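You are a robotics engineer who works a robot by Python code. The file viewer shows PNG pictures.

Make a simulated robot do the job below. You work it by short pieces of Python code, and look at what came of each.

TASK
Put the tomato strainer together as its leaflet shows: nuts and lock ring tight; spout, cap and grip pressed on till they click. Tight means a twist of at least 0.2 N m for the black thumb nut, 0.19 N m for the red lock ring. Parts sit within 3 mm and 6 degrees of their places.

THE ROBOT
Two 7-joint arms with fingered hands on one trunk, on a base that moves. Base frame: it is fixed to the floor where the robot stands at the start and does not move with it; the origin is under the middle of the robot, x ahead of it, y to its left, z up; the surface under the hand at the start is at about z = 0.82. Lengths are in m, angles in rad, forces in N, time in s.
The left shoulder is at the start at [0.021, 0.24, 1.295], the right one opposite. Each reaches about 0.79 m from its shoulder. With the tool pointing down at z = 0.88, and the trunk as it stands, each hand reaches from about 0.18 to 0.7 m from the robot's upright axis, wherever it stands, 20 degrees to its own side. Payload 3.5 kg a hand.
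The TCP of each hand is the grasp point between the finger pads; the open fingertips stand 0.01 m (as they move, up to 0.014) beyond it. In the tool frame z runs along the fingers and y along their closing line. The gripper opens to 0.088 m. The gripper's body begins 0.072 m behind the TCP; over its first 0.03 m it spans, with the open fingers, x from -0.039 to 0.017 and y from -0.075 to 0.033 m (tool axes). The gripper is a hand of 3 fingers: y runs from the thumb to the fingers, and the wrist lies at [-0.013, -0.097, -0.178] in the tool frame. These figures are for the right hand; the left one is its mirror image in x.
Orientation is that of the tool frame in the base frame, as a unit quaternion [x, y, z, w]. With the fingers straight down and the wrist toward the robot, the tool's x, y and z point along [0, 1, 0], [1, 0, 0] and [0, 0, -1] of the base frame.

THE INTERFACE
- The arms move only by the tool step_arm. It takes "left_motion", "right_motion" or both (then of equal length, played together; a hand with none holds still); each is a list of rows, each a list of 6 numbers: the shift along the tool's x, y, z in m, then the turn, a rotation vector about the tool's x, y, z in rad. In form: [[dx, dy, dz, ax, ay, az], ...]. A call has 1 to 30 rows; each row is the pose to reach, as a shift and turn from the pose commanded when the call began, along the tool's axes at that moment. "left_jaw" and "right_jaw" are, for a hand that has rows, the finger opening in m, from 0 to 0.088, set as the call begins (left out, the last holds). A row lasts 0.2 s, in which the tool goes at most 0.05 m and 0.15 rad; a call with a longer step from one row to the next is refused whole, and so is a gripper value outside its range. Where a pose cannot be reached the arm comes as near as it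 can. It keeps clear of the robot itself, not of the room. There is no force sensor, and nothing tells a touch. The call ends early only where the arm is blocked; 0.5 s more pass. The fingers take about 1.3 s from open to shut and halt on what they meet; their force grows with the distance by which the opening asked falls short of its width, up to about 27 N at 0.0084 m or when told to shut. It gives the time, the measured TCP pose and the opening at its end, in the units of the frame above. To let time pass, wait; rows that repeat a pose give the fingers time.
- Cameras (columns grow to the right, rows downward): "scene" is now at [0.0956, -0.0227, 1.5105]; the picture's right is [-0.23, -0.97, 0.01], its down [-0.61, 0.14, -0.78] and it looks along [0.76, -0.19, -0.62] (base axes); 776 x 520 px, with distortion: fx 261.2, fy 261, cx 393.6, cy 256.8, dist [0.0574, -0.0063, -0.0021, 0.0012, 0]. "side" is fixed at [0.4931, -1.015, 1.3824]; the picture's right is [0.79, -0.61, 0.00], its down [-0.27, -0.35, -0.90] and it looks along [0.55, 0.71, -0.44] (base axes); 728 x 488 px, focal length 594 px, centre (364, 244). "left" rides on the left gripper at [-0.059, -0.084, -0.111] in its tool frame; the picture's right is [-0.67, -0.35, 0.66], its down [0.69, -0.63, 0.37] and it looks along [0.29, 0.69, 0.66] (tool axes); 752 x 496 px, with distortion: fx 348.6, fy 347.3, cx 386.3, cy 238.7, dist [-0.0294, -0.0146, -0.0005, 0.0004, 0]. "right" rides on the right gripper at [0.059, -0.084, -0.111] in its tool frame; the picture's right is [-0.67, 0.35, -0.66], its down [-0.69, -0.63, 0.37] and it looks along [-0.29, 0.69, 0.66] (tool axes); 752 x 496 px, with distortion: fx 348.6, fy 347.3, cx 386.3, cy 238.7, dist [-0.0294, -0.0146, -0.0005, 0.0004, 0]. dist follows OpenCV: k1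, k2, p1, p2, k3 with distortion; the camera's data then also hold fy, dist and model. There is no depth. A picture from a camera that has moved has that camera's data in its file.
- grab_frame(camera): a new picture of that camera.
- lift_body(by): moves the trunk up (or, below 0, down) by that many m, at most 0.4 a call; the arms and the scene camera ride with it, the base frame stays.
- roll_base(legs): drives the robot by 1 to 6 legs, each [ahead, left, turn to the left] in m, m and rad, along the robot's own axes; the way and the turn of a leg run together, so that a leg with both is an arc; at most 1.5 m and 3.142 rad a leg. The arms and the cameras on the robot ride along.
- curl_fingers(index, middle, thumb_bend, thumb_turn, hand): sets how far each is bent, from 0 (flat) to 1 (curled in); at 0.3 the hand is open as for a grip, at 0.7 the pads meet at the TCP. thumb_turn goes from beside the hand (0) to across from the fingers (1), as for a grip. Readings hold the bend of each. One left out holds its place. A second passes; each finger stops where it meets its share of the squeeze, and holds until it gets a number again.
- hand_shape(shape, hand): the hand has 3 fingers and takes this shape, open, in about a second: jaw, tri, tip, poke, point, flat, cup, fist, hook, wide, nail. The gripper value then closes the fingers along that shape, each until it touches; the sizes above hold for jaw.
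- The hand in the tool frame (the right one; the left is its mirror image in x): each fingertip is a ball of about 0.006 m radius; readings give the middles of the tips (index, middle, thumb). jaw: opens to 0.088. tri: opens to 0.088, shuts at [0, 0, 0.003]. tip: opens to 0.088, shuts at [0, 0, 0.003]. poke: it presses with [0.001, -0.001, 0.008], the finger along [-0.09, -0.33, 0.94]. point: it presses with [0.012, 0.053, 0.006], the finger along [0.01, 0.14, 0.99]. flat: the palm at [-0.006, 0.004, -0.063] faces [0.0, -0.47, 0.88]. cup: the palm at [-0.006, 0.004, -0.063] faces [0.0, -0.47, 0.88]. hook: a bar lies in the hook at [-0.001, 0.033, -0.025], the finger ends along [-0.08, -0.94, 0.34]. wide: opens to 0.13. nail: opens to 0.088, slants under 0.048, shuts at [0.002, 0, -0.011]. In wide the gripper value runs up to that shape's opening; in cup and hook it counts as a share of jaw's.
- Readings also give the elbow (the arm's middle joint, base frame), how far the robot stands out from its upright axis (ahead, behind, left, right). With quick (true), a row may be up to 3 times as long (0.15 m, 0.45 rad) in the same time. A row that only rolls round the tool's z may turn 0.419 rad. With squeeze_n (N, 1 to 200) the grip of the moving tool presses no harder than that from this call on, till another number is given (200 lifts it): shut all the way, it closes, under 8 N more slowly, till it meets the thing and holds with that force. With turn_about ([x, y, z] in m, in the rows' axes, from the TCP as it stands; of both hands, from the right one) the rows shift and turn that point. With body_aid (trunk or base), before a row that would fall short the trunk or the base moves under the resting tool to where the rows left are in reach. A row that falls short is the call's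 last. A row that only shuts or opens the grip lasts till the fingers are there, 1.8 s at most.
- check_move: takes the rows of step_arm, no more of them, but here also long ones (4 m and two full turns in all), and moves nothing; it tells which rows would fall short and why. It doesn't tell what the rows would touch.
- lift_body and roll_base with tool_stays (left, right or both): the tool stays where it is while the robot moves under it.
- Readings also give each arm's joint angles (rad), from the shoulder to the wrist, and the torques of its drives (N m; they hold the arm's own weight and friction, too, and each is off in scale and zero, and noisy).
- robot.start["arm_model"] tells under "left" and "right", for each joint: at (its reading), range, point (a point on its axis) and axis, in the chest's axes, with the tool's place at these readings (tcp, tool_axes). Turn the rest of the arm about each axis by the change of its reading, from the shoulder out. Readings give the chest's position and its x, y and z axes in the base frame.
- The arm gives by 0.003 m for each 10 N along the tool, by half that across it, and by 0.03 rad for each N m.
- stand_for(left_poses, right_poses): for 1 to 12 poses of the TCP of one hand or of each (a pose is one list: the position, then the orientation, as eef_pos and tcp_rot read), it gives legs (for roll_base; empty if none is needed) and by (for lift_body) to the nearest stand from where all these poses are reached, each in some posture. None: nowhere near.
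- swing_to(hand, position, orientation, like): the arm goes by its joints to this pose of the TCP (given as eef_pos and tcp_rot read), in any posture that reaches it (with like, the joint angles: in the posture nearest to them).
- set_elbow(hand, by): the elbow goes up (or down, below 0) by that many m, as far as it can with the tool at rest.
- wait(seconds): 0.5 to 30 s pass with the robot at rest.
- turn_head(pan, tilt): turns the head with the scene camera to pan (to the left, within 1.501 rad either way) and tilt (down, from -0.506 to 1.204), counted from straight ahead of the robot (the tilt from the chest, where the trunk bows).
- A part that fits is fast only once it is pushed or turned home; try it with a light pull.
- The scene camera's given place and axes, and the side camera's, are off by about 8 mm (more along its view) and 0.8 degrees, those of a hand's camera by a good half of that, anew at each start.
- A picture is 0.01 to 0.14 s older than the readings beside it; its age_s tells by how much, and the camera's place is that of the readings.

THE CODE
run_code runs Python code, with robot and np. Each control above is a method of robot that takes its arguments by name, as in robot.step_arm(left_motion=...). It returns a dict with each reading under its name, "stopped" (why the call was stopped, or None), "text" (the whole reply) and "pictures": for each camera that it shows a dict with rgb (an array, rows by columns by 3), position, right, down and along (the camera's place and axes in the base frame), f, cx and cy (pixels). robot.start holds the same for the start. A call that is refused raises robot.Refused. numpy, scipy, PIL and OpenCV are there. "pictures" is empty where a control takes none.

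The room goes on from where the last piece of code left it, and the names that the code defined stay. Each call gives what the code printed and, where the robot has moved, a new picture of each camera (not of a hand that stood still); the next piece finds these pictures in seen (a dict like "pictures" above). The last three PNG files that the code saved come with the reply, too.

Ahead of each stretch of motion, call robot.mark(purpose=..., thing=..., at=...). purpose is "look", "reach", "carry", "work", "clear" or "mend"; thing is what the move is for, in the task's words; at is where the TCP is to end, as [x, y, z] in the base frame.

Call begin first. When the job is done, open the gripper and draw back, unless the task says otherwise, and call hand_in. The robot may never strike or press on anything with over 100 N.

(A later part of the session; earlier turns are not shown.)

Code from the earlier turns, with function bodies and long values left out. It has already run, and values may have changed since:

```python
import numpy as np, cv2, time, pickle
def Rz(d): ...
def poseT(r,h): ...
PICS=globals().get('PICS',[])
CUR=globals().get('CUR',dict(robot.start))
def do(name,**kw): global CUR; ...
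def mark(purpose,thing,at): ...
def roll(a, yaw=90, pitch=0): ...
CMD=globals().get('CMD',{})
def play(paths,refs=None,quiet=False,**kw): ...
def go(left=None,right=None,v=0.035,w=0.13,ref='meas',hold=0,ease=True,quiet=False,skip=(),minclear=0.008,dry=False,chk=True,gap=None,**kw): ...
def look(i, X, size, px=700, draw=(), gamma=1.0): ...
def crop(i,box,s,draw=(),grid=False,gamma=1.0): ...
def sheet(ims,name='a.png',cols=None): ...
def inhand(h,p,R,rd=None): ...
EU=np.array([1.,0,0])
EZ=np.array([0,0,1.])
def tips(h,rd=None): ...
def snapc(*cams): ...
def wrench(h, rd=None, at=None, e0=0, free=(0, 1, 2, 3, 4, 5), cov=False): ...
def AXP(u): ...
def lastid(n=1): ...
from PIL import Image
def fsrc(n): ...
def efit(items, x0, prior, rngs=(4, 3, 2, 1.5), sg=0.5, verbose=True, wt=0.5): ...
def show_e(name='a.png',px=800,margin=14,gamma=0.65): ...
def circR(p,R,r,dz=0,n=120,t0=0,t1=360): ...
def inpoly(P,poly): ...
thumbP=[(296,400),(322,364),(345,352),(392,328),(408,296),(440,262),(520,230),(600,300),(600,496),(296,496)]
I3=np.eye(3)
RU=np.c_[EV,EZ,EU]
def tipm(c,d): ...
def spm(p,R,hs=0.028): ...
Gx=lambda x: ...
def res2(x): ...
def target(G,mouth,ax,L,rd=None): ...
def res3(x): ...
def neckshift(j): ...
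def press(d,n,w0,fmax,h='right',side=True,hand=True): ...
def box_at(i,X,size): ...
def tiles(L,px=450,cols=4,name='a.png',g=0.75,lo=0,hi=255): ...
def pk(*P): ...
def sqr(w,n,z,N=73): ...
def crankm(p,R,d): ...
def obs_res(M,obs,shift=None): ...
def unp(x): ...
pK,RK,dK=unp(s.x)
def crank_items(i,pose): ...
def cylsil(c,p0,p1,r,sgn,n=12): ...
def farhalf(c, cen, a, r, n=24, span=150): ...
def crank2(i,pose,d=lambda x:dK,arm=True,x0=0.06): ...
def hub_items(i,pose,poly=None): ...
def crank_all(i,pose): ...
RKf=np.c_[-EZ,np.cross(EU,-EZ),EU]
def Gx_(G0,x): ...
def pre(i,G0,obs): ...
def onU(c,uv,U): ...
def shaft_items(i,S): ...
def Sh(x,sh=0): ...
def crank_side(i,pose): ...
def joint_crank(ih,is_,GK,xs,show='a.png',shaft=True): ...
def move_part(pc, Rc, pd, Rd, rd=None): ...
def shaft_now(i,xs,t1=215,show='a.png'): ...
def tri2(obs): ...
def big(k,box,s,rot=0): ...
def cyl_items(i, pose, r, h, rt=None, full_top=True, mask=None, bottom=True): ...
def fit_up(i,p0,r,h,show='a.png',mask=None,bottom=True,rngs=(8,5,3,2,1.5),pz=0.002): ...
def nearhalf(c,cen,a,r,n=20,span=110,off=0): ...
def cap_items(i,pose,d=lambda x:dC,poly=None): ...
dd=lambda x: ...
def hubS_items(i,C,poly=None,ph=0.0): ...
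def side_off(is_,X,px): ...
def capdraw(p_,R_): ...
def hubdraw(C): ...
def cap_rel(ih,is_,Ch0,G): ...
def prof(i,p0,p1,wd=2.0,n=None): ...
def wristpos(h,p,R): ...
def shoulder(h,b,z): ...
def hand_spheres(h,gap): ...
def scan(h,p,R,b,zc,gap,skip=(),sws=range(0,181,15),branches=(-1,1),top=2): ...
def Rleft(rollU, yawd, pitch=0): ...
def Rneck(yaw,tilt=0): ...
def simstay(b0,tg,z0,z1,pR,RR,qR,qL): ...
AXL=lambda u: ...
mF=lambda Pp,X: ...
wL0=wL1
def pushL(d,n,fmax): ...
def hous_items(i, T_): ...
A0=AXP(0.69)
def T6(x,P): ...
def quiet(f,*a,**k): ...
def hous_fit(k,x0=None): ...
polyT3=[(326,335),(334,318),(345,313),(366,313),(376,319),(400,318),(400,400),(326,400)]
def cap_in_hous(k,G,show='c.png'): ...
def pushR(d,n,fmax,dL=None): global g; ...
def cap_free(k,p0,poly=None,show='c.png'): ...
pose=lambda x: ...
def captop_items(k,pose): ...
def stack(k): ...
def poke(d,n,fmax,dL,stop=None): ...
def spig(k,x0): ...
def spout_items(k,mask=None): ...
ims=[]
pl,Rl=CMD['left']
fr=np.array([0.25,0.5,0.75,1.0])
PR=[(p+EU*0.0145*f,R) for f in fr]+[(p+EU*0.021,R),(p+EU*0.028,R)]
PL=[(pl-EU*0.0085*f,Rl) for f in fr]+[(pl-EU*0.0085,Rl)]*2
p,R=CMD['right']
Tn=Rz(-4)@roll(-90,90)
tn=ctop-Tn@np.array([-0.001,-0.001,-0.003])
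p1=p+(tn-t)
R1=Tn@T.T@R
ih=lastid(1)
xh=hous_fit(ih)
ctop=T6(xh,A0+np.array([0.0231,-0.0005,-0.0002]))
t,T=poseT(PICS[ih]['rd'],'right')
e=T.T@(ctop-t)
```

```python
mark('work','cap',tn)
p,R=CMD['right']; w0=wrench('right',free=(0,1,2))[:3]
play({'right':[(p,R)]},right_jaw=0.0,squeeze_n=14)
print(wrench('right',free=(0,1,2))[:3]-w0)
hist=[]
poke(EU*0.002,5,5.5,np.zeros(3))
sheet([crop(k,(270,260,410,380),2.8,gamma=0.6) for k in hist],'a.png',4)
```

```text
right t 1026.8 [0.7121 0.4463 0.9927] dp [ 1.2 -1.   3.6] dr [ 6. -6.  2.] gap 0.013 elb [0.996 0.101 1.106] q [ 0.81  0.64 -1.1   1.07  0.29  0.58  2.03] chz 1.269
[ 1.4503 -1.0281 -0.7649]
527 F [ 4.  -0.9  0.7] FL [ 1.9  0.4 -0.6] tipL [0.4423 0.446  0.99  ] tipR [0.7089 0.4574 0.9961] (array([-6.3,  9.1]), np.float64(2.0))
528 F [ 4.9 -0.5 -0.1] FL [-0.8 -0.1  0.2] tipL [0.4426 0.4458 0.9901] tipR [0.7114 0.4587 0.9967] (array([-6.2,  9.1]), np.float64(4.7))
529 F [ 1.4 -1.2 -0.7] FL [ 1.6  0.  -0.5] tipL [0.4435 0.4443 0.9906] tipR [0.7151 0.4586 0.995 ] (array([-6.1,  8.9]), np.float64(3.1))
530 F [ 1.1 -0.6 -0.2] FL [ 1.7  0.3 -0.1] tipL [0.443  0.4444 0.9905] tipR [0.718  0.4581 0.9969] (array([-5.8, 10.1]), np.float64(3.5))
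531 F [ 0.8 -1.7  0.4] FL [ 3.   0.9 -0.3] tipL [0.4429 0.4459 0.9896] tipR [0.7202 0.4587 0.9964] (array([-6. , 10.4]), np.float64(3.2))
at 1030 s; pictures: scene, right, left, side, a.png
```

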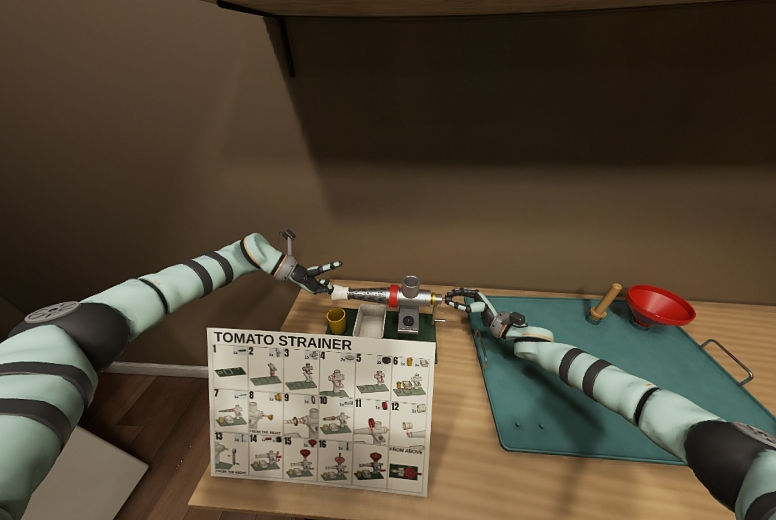

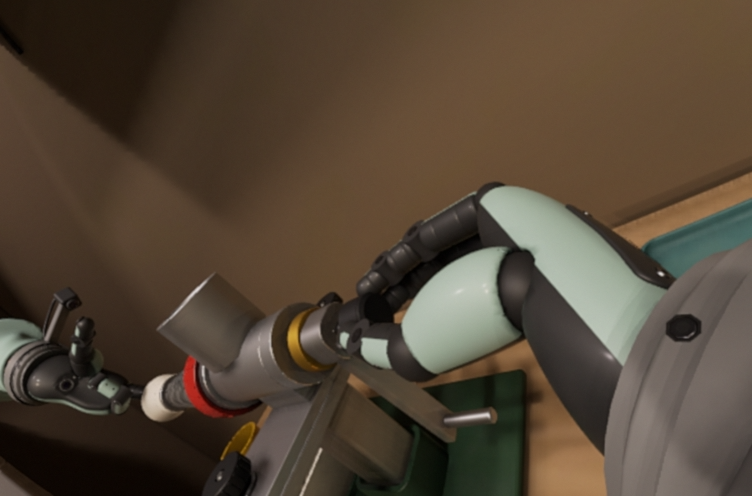

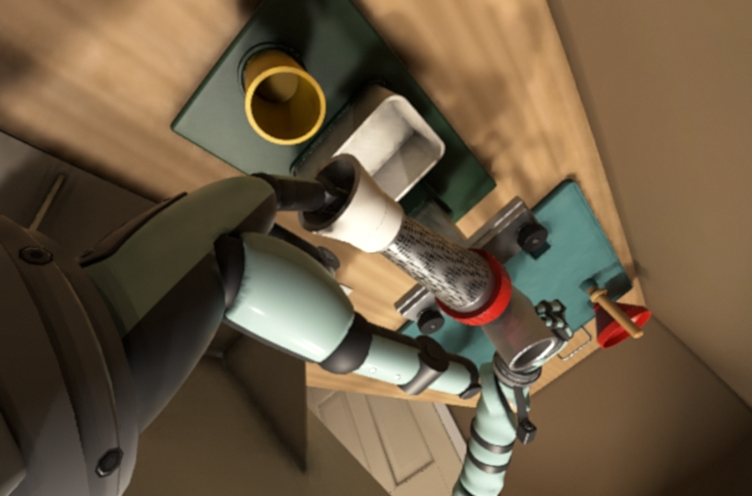

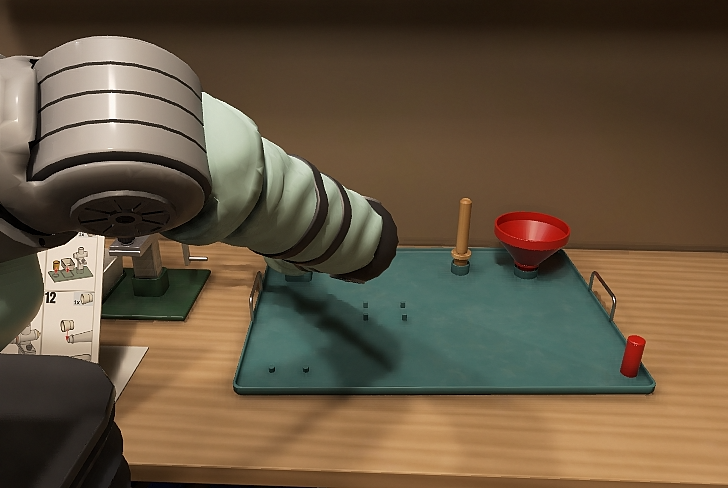

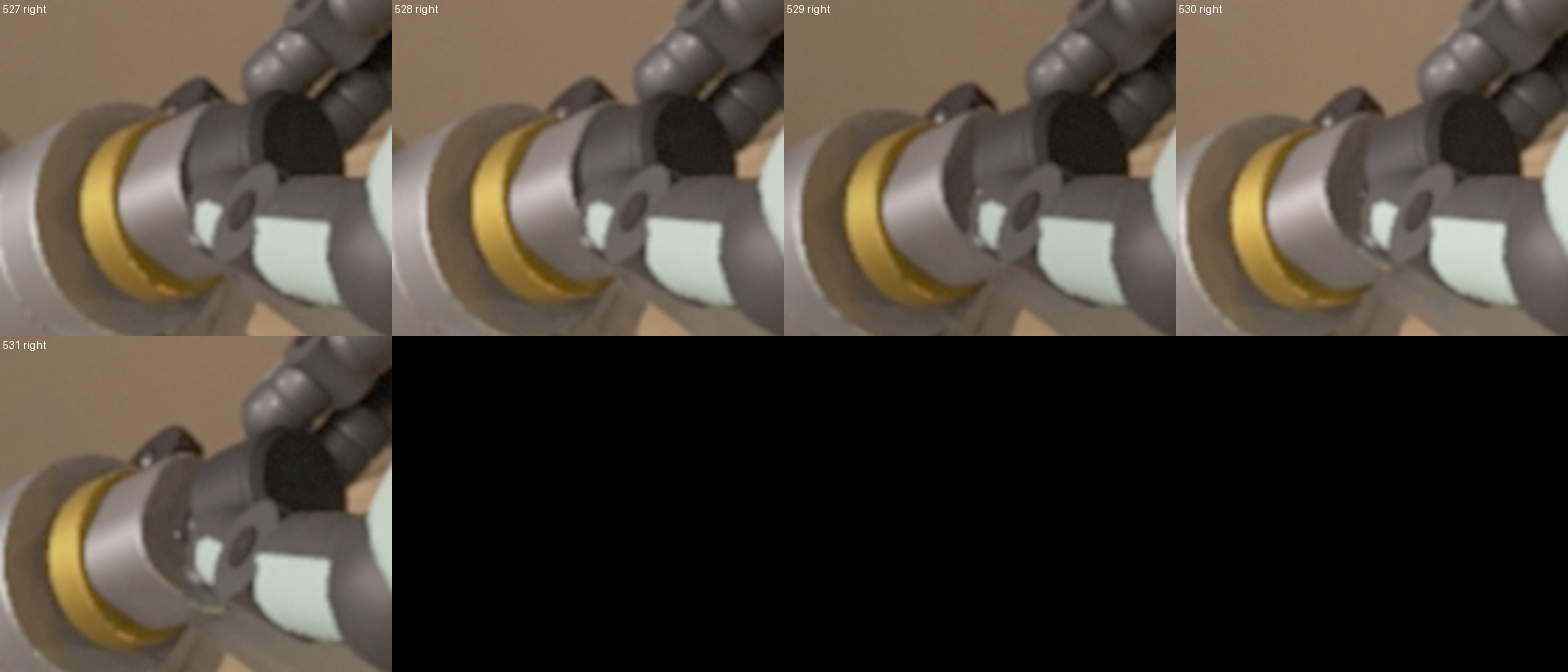

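```python
def stack2(k,x0,poly=polyT3):
    xh=hous_fit(k); c=PICS[k]; P=lambda u,dz=0: T6(xh,A0+np.array([u,-0.0005,-0.0008+dz]))
    def hb(x):
        S=sqr(dK['w'],dK['n'],-dK['hh'],100); a=np.degrees(np.arctan2(-S[:,1],-S[:,0])); kk=np.where((a>10)&(a<80))[0]; return P(x[1],-0.0003)+S[kk]@RKf.T
    it=[(k,lambda x: farhalf(c,P(x[0]-0.0093),-EU,0.0159,30,110),None),(k,hb,None)]
    x=efit(it,x0,[0.004,0.004],rngs=(3,2,1.5),verbose=False); return np.round(x*1e3,1)
for k,x0 in((445,(-0.0105,0.004)),(458,(-0.0105,0.004)),(472,(-0.0105,0.004)),(491,(-0.0105,0.004)),(497,(-0.009,0.006)),(499,(-0.007,0.009)),(501,(-0.007,0.009)),(503,(-0.007,0.009)),(505,(-0.007,0.008)),(510,(-0.007,0.008)),(526,(-0.007,0.008)),(531,(-0.007,0.008))): print(k,stack2(k,np.array(x0)))
g=(np.array([-0.0018,-0.0007,-0.003]),RU@I3)
g=inhand('right',ctop,RU,PICS[ih]['rd'])
for k in(527,528,529,530,531): g,bh=cap_in_hous(k,g)
sheet([crop(k,(285,285,365,365),6.5,gamma=0.55) for k in(447,500,501,529,530,531)],'a.png',3)
```

```text
445 [-11.    2.9]
458 [-11.3   2.5]
472 [-11.3   2.5]
491 [-10.9   2.8]
497 [-9.1  5.5]
499 [-7.3  8.3]
501 [-7.1  8.4]
503 [-7.2  8.4]
505 [-6.9  8.2]
510 [-6.6  6.9]
526 [-6.6  7.2]
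531 [-6.2  7.2]
527 bottom [7.4 0.4 0. ] axis [ 0.998 -0.048  0.043] inhand [-1.3 -0.9 -2.7]
528 bottom [ 7.2  0.9 -0.1] axis [ 0.996 -0.064  0.056] inhand [-1.3 -1.1 -2.6]
529 bottom [12.4  0.8 -2.3] axis [ 0.992 -0.085  0.095] inhand [-2.1 -1.3 -2.6]
530 bottom [14.8  1.2 -2.3] axis [ 0.99  -0.09   0.107] inhand [-2.3 -1.2 -2.4]
531 bottom [17.3  1.5 -2.3] axis [ 0.988 -0.104  0.118] inhand [-2.4 -1.1 -2.4]
at 1030 s; pictures: c.png, a.png
```

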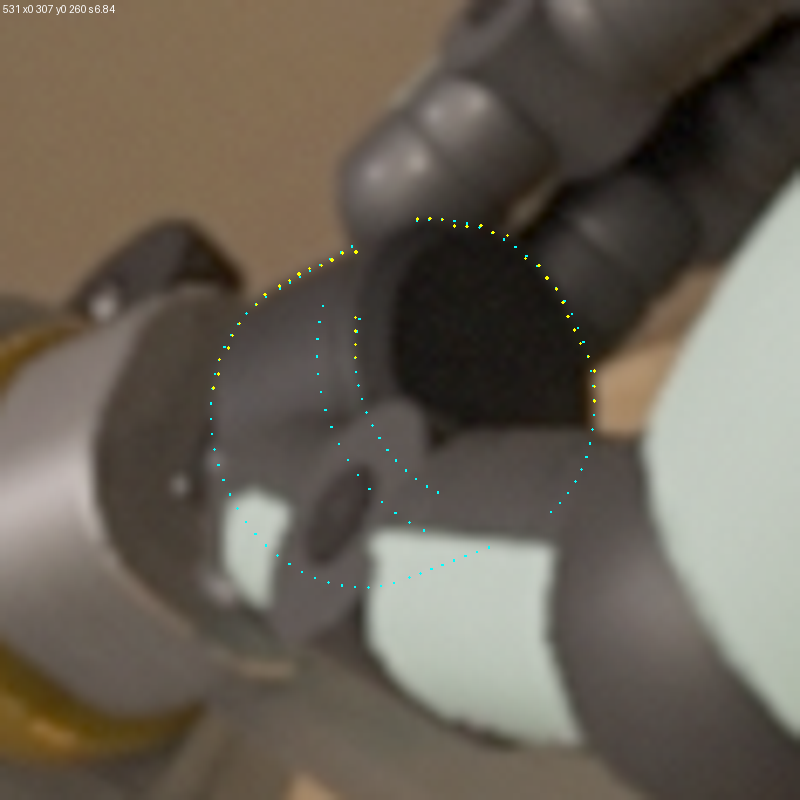

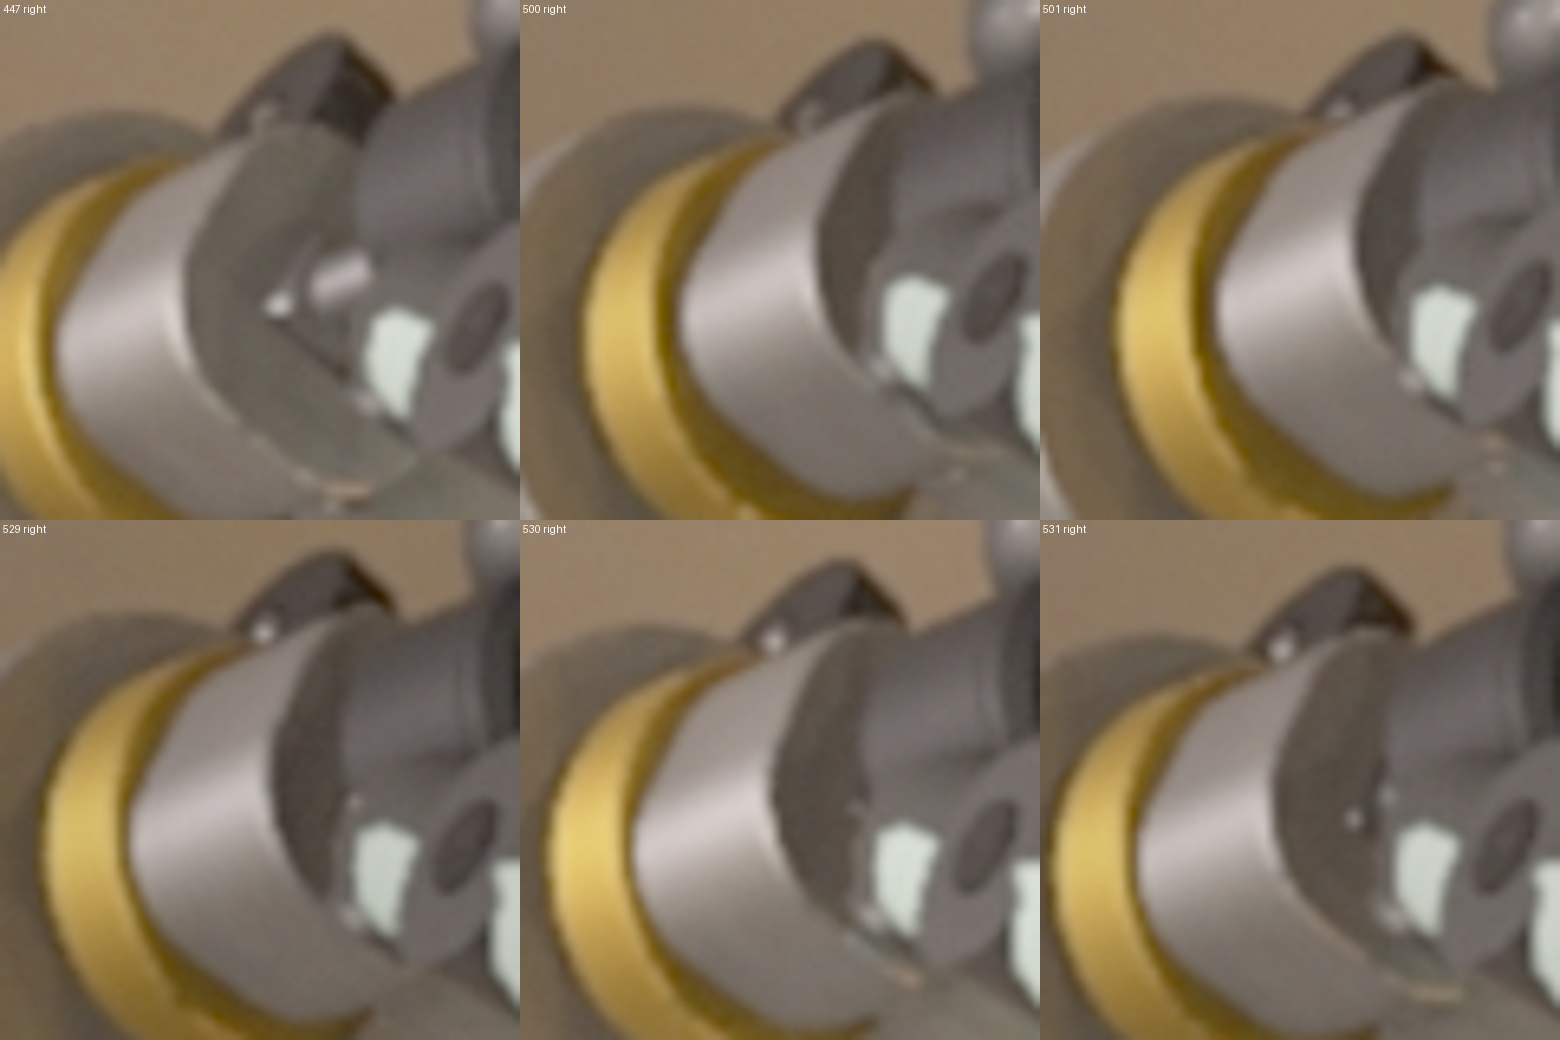

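```python
Gn=(np.array([-0.0018,-0.0008,-0.0035]),poseT(PICS[531]['rd'],'right')[1].T@RU)
for k in(527,528,529,530,531): g,bh=cap_in_hous(k,Gn)
t,T=poseT(CUR,'right'); print('tips',np.round((tips('right')-t)@T*1e3,1))
```

```text
527 bottom [ 8.3 -0.9 -0.4] axis [ 0.999  0.023 -0.029] inhand [-2.8 -1.1 -3.7]
528 bottom [ 8.3 -0.6  0.9] axis [ 0.997  0.024 -0.078] inhand [-2.2 -1.1 -3.8]
529 bottom [13.4 -0.4 -1.3] axis [ 0.999  0.02  -0.026] inhand [-2.9 -1.  -3.6]
530 bottom [15.9 -0.4 -1.1] axis [ 1.     0.02  -0.022] inhand [-3.  -1.1 -3.7]
531 bottom [18.4 -0.2 -1.2] axis [ 1.     0.015 -0.007] inhand [-3.1 -1.  -3.7]
tips [[  4.   11.3   3.2]
 [ -8.8  12.2   4.2]
 [  0.  -14.3   2.6]]
at 1030 s; pictures: c.png
```

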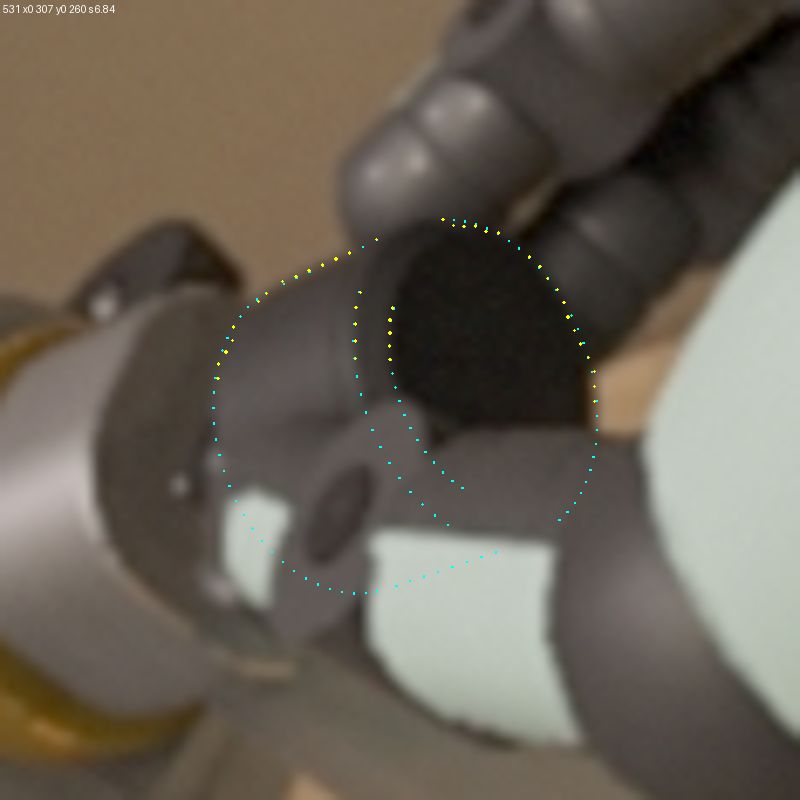

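```python
g=Gn=(g[0],g[1])
p,R=CMD['right']
play({'right':[(p+np.array([-0.0015,-0.0002,0.0008]),R)]},quiet=True)
w0=wrench('right',free=(0,1,2))[:3]; print(w0)
hist=[]
def pushR(d,n,fmax,dL=None):
    for k in range(n):
        p,R=CMD['right']; P={'right':[(p+d,R)]}
        if dL is not None: P['left']=[(CMD['left'][0]+dL,CMD['left'][1])]
        play(P,quiet=True)
        f=wrench('right',free=(0,1,2))[:3]-w0; fl=wrench('left',free=(0,1,2))[:3]-wL0
        quiet(snapc,'right'); hist.append(lastid(1)); print('F',np.round(f,1),'FL',np.round(fl,1),'gap',CUR['right_finger_gap'],stack2(lastid(1),np.array([-0.0065,0.0072])),end=' | ')
        cap_in_hous(lastid(1),Gn)
        if np.linalg.norm(f)>fmax: break
pushR(-EU*0.0025,4,2.5,dL=EU*0.0002)
sheet([crop(k,(280,270,400,370),3.3,gamma=0.6) for k in hist],'a.png',4)
```

```text
[0.4226 0.1642 0.3851]
F [-1.9  0.2 -1.5] FL [ 3.5  0.4 -0.6] gap 0.012 [-6.1  7.3] | 532 bottom [15.2 -0.7 -1.3] axis [ 1.     0.017 -0.015] inhand [-3.  -0.9 -3.6]
F [-1.8 -0.4 -1.2] FL [ 4.1  0.5 -0.7] gap 0.0119 [-6.3  7.3] | 533 bottom [12.9 -0.9 -1.2] axis [ 1.     0.006 -0.   ] inhand [-3.2 -1.  -3.7]
F [-2.1 -0.3 -2. ] FL [ 2.8  0.2 -0.2] gap 0.0119 [-6.4  7.1] | 534 bottom [10.2 -0.7 -1.2] axis [ 1.     0.002 -0.018] inhand [-3.2 -1.  -3.6]
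at 1031 s; pictures: scene, right, left, side, c.png, a.png
```

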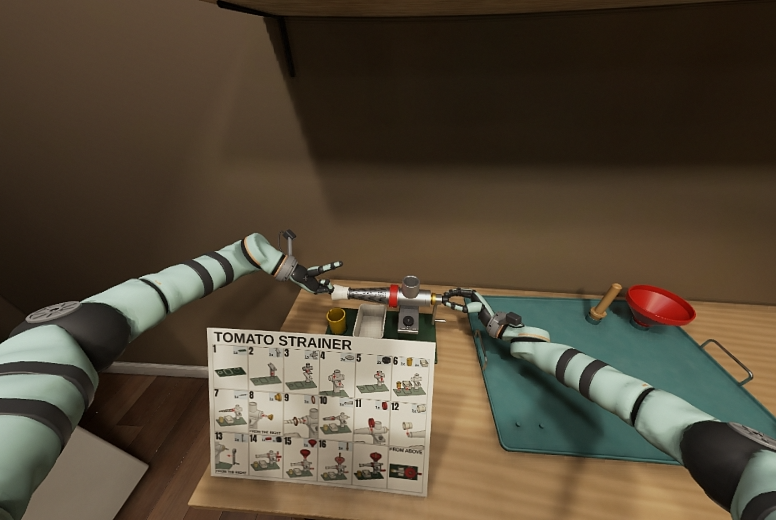

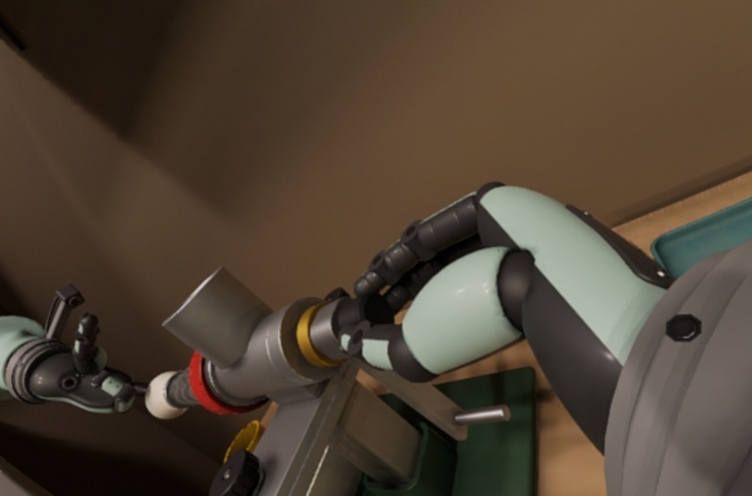

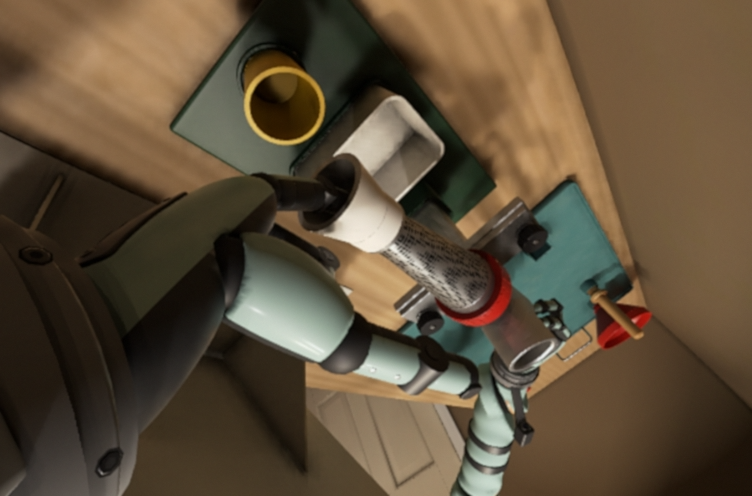

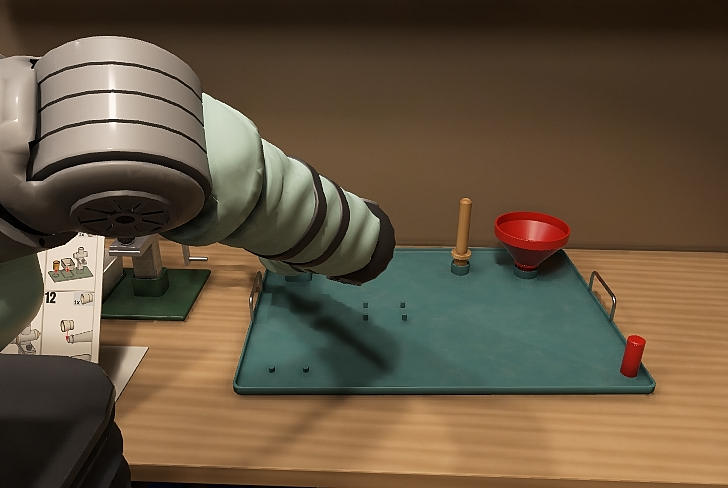

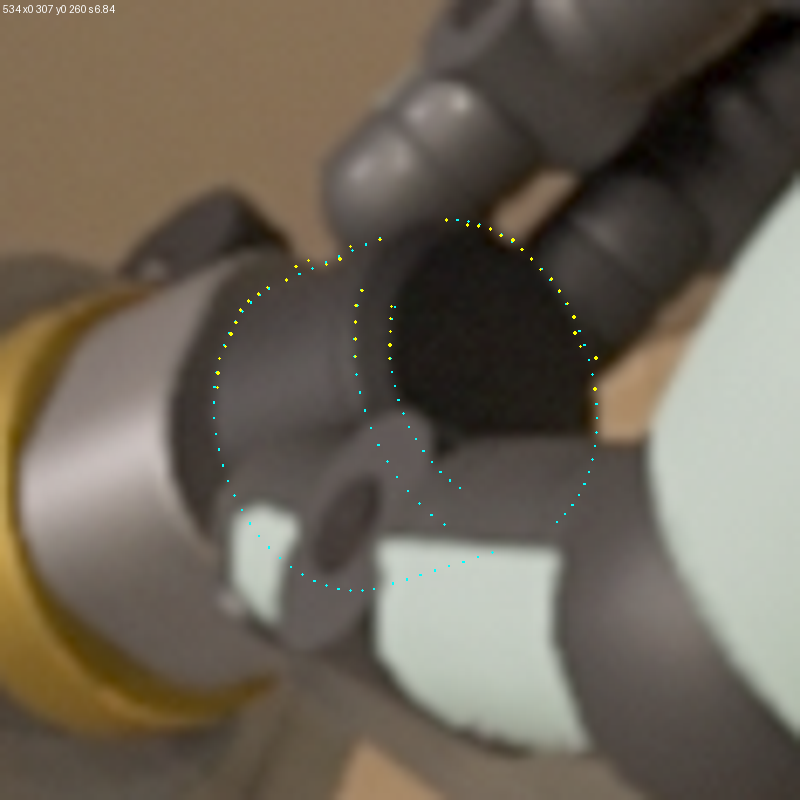

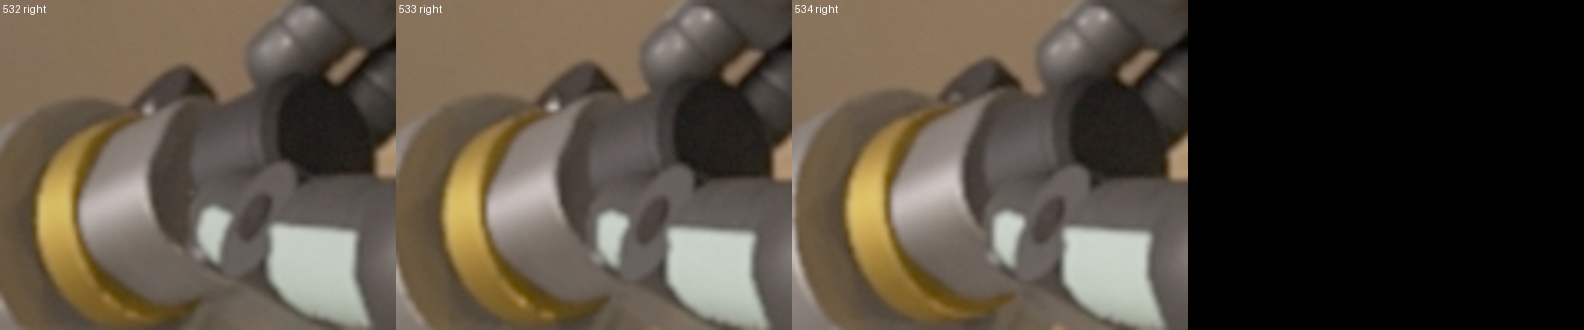

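```python
for n in ['pushR','pushL','poke','stack','stack2','cap_in_hous','wrench','go','play','mark','snapc','look','move_part']:
    try: print(fsrc(n))
    except Exception as e: print(n,'ERR',e)
print(poseT(CUR,'right'),poseT(CUR,'left'))
```

```text
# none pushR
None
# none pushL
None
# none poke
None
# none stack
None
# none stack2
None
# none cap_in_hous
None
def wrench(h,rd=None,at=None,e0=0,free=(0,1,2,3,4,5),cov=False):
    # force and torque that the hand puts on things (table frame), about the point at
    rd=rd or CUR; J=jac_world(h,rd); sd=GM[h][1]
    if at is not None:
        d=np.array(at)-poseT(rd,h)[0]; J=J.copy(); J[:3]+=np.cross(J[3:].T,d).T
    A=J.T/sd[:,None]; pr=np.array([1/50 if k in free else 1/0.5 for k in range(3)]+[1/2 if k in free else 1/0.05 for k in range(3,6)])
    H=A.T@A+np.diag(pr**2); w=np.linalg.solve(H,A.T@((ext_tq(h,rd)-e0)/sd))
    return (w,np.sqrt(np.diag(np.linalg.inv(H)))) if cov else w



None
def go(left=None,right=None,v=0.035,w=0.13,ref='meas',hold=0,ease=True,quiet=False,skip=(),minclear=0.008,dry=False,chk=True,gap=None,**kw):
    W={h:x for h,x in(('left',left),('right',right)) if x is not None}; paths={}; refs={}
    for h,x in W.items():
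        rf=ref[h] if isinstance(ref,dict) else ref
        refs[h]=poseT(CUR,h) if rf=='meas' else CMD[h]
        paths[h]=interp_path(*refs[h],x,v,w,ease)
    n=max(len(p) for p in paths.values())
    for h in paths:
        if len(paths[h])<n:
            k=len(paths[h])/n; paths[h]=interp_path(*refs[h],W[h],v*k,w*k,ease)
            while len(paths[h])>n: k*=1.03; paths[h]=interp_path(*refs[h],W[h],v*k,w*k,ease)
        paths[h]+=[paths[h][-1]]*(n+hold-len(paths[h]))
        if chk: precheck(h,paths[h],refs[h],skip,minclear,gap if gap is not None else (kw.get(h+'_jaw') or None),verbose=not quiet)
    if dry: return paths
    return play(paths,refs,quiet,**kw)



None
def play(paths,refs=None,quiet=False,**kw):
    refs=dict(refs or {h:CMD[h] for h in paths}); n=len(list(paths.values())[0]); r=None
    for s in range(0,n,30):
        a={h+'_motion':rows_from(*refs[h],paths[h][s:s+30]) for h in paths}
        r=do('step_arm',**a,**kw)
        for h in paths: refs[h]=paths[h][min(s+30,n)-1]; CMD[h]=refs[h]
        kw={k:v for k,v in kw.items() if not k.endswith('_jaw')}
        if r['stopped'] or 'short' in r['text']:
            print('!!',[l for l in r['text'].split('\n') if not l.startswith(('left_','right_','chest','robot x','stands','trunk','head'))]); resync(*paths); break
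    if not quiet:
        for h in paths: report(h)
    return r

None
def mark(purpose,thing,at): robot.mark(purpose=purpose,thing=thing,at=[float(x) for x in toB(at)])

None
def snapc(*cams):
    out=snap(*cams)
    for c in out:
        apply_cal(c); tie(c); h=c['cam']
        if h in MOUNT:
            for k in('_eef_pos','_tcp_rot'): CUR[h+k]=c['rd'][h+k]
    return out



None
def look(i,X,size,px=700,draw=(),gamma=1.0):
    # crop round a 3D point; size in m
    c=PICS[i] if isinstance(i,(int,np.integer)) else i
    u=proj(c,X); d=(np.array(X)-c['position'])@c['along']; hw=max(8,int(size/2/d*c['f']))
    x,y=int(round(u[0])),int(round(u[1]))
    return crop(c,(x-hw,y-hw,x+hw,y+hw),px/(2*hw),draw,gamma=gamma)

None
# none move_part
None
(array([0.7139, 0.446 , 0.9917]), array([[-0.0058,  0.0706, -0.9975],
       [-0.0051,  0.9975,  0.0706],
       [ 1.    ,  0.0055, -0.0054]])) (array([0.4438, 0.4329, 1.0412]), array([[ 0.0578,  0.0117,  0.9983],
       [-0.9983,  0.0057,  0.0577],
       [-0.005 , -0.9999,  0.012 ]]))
at 1031 s; pictures: none, as the robot has not moved
```

```python
import inspect,dis
mark('work','black cap',poseT(CUR,'right')[0]-EU*0.002)
pushR(-EU*0.002+EZ*0.0003,3,10.5,dL=EU*0.0008)
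```

```text
F [-2.3 -1.2 -1.3] FL [4.4 0.1 0.1] gap 0.0119 [-6.1  7.3] | 535 bottom [ 9.3 -0.9 -1.1] axis [ 1.     0.003 -0.015] inhand [-3.3 -1.1 -3.7]
F [-4.8 -0.6 -1. ] FL [ 7.1  0.2 -0.1] gap 0.0119 [-6.5  7. ] | 536 bottom [ 9.2 -1.1 -0.7] axis [ 1.     0.018 -0.019] inhand [-3.2 -0.8 -4. ]
F [-7.7 -0.4 -1. ] FL [ 7.5 -0.5 -0.1] gap 0.0121 [-6.5  6.9] | 537 bottom [ 8.9 -0.6 -0.8] axis [1.    0.008 0.004] inhand [-3.2 -0.6 -4.2]
at 1033 s; pictures: scene, left, side, c.png
```

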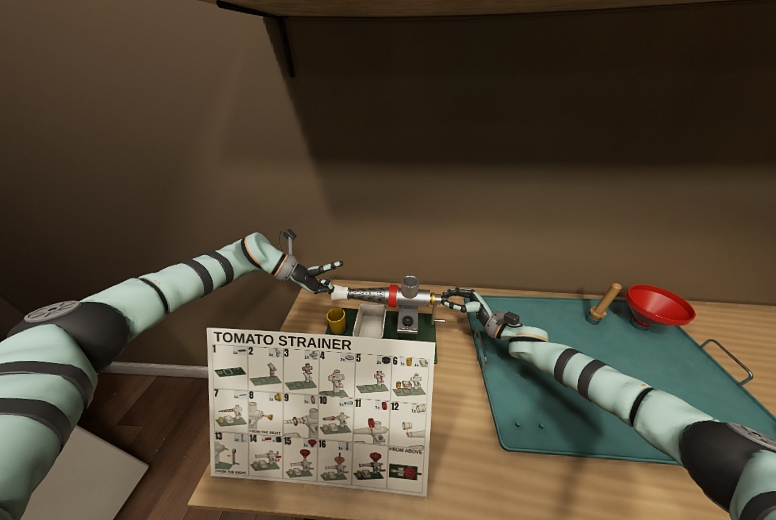

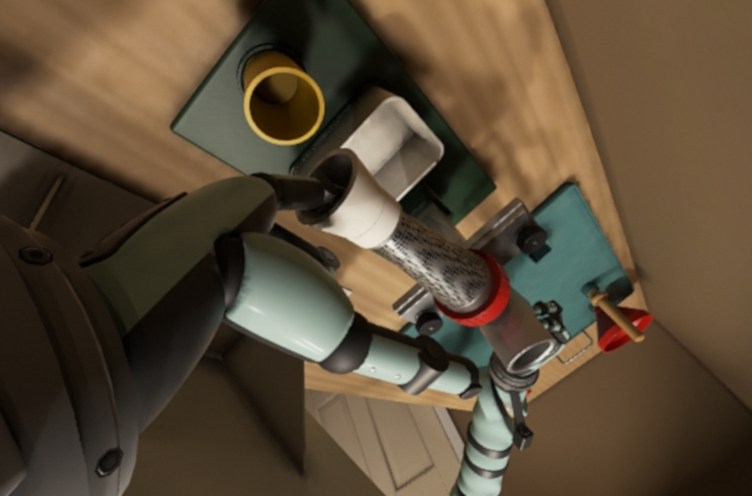

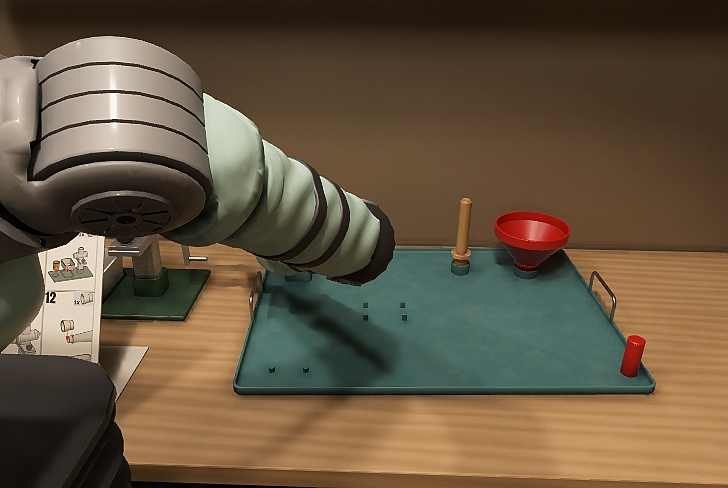

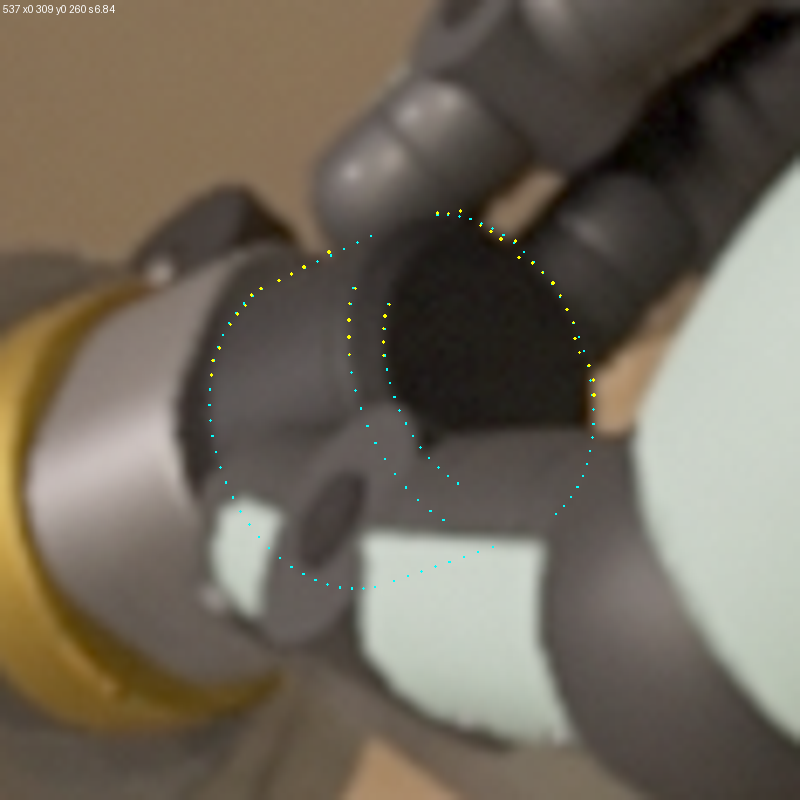

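```python
pushR(-EU*0.0015,3,11.5,dL=EU*0.0012)
```

```text
F [-9.7  0.3 -1.3] FL [10.8  0.4 -0.9] gap 0.0121 [-6.5  7.1] | 538 bottom [ 9.  -0.7 -0.9] axis [ 1.    -0.    -0.001] inhand [-3.4 -0.7 -4.2]
F [-10.9   0.8  -2.8] FL [11.5  0.3 -1. ] gap 0.0121 [-6.3  7. ] | 539 bottom [ 8.  -0.2 -0.8] axis [ 1.    -0.003 -0.008] inhand [-3.3 -0.7 -4.2]
F [-13.1   1.2  -2.8] FL [16.   0.5 -2.7] gap 0.0122 [-6.6  7. ] | 540 bottom [ 7.7 -0.   0.8] axis [ 0.997  0.003 -0.074] inhand [-3.  -0.6 -4.4]
at 1035 s; pictures: scene, left, side, c.png
```

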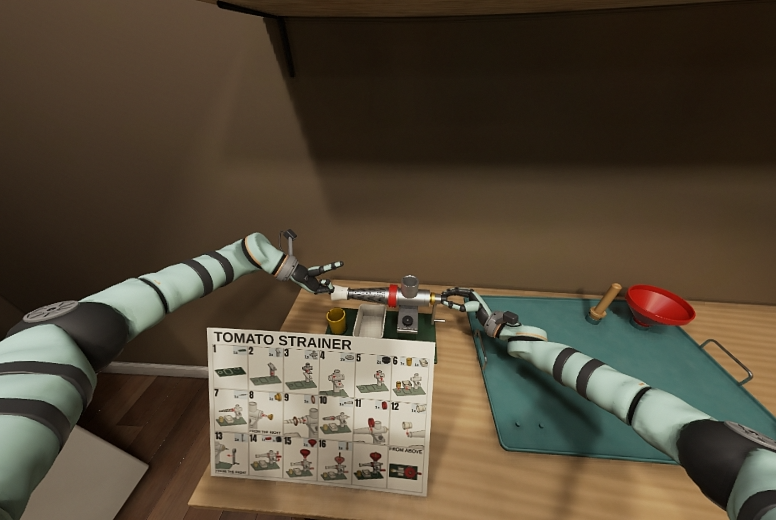

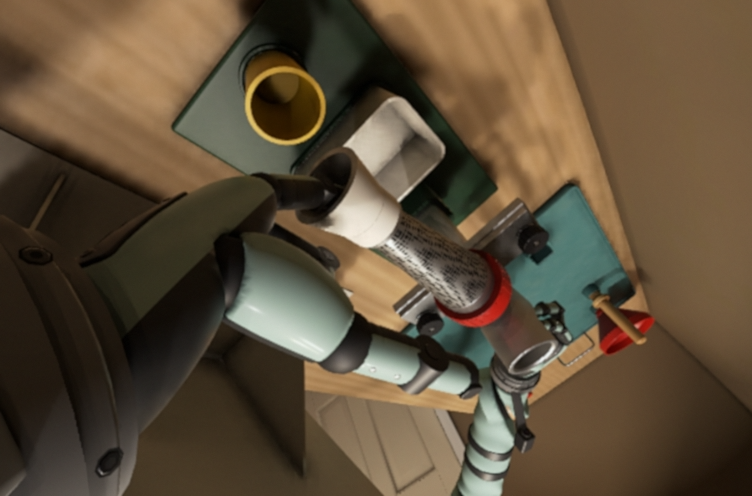

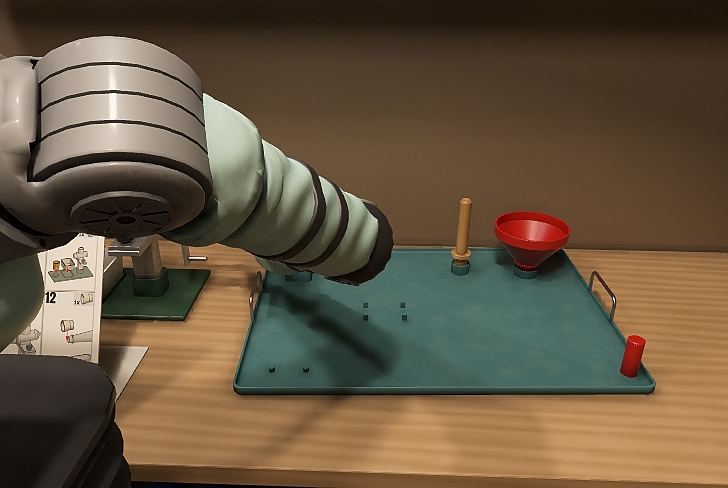

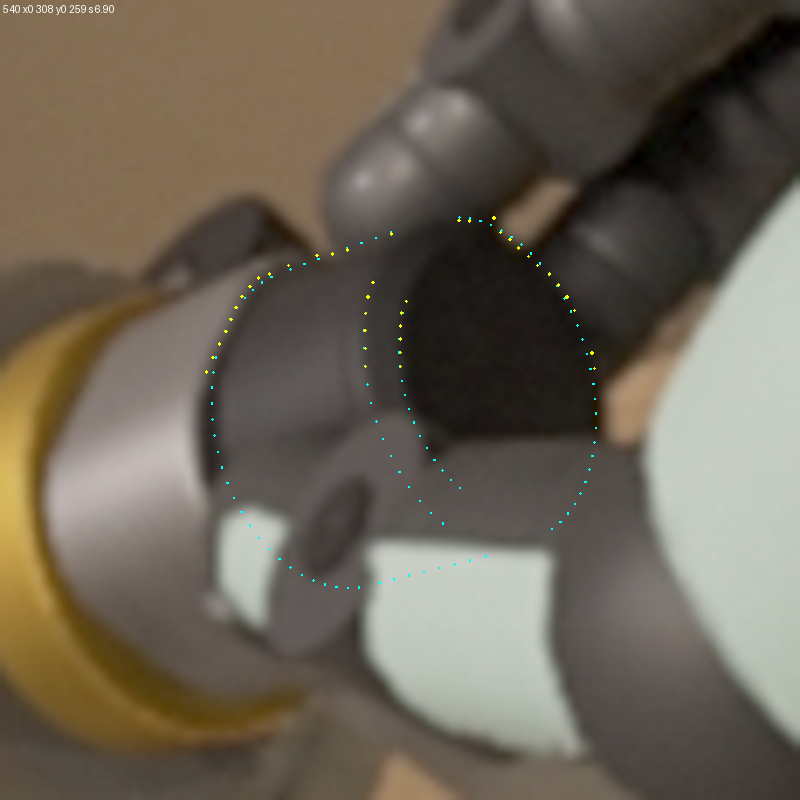

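```python
pR,RR=CMD['right']; pL,RL_=CMD['left']
n=3
quiet(play,{'right':[(pR+(EU*0.0105+EZ*0.0005)*(k+1)/n,RR) for k in range(n)],'left':[(pL-EU*0.007*(k+1)/n,RL_) for k in range(n)]})
print('F',np.round(wrench('right',free=(0,1,2))[:3]-w0[:3],1),'FL',np.round(wrench('left',free=(0,1,2))[:3]-wL0[:3],1))
quiet(snapc,'right'); k=lastid(1); print(k,stack2(k,np.array([-6.4,7.1])/1000) if False else '')
print(cap_in_hous(k,Gn))
print([ (i,PICS[i]['cam']) for i in range(455,541)])
```

```text
F [0.9 0.4 1.1] FL [ 0.7 -0.6  1.1]
541 
541 bottom [ 8.4 -0.4  1.5] axis [ 0.998  0.013 -0.069] inhand [-2.9 -1.  -4. ]
((array([-0.0029, -0.001 , -0.004 ]), array([[-0.0044,  0.997 , -0.0769],
       [ 0.9968,  0.0105,  0.0798],
       [ 0.0804, -0.0763, -0.9938]])), array([0.6984, 0.4446, 0.992 ]))
[(455, 'side'), (456, 'right'), (457, 'side'), (458, 'right'), (459, 'side'), (460, 'right'), (461, 'side'), (462, 'right'), (463, 'side'), (464, 'right'), (465, 'side'), (466, 'right'), (467, 'side'), (468, 'right'), (469, 'side'), (470, 'right'), (471, 'side'), (472, 'right'), (473, 'side'), (474, 'right'), (475, 'side'), (476, 'right'), (477, 'side'), (478, 'right'), (479, 'side'), (480, 'right'), (481, 'side'), (482, 'right'), (483, 'side'), (484, 'right'), (485, 'right'), (486, 'side'), (487, 'left'), (488, 'right'), (489, 'scene'), (490, 'left'), (491, 'right'), (492, 'scene'), (493, 'right'), (494, 'right'), (495, 'right'), (496, 'right'), (497, 'right'), (498, 'right'), (499, 'right'), (500, 'right'), (501, 'right'), (502, 'right'), (503, 'right'), (504, 'right'), (505, 'right'), (506, 'right'), (507, 'right'), (508, 'right'), (509, 'right'), (510, 'right'), (511, 'scene'), (512, 'right'), (513, 'right'), (514, 'scene'), (515, 'left'), (516, 'right'), (517, 'right'), (518, 'right'),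 (519, 'right'), (520, 'right'), (521, 'right'), (522, 'right'), (523, 'right'), (524, 'right'), (525, 'right'), (526, 'right'), (527, 'right'), (528, 'right'), (529, 'right'), (530, 'right'), (531, 'right'), (532, 'right'), (533, 'right'), (534, 'right'), (535, 'right'), (536, 'right'), (537, 'right'), (538, 'right'), (539, 'right'), (540, 'right')]
at 1036 s; pictures: scene, left, side, c.png
```

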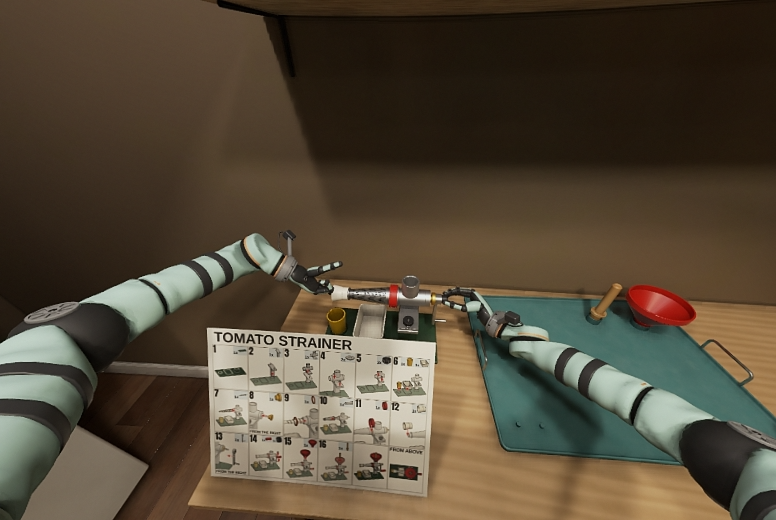

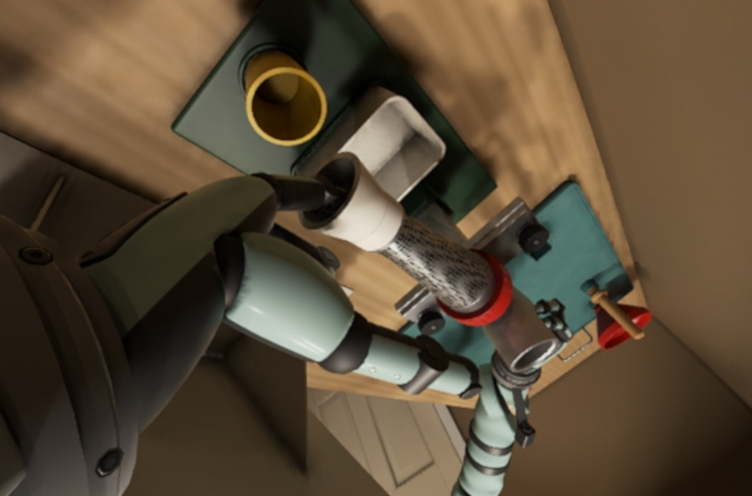

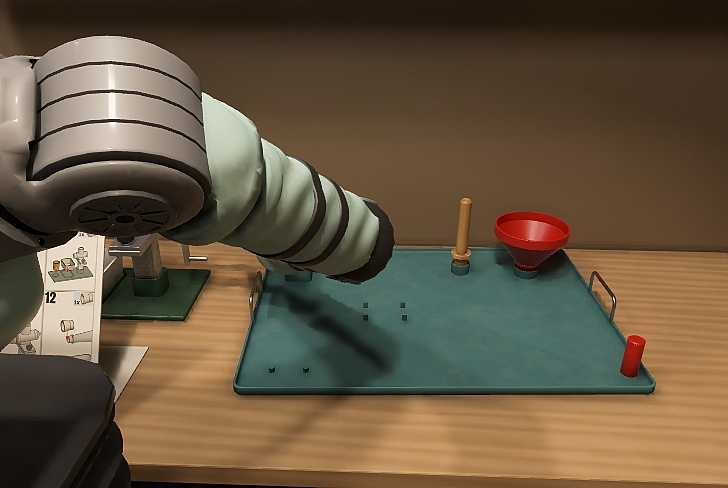

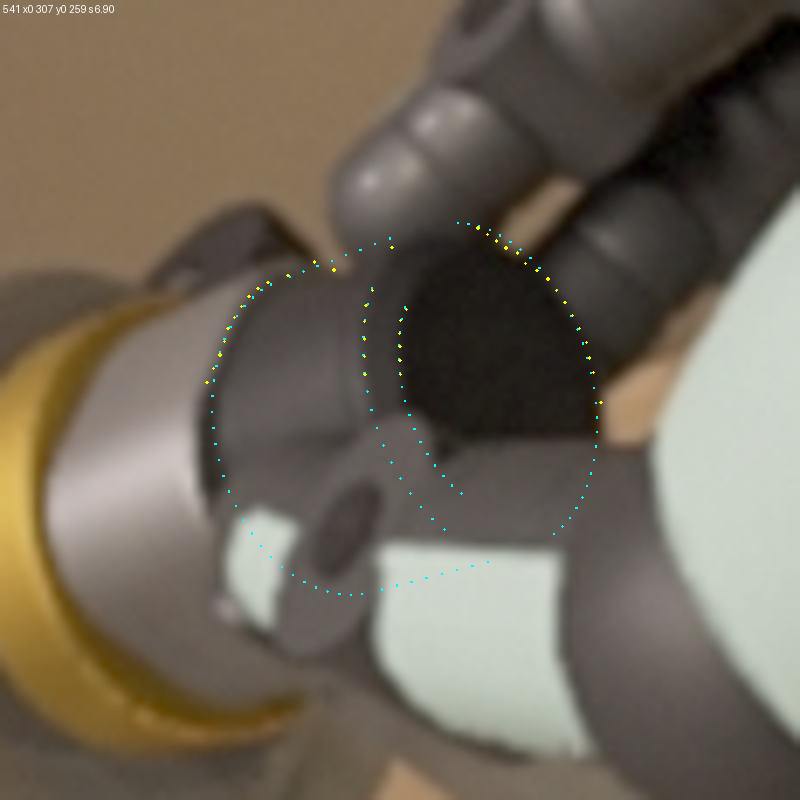

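```python
mark('work','black cap',poseT(CUR,'right')[0]+EU*0.002)
pushR(EU*0.001-EZ*0.0003,2,3.0)
ims=[look(i,AXP(0.692),0.06,px=500,gamma=0.7) for i in (468,470,472,474,476,478)]
sheet(ims,'a.png',3)
```

```text
F [ 2.7 -1.   1.5] FL [ 1.2 -0.2  0.1] gap 0.0122 [-6.4  6.6] | 542 bottom [ 8.8 -0.8  1.5] axis [ 0.997  0.015 -0.069] inhand [-2.8 -0.8 -4. ]
at 1036 s; pictures: scene, side, c.png, a.png
```

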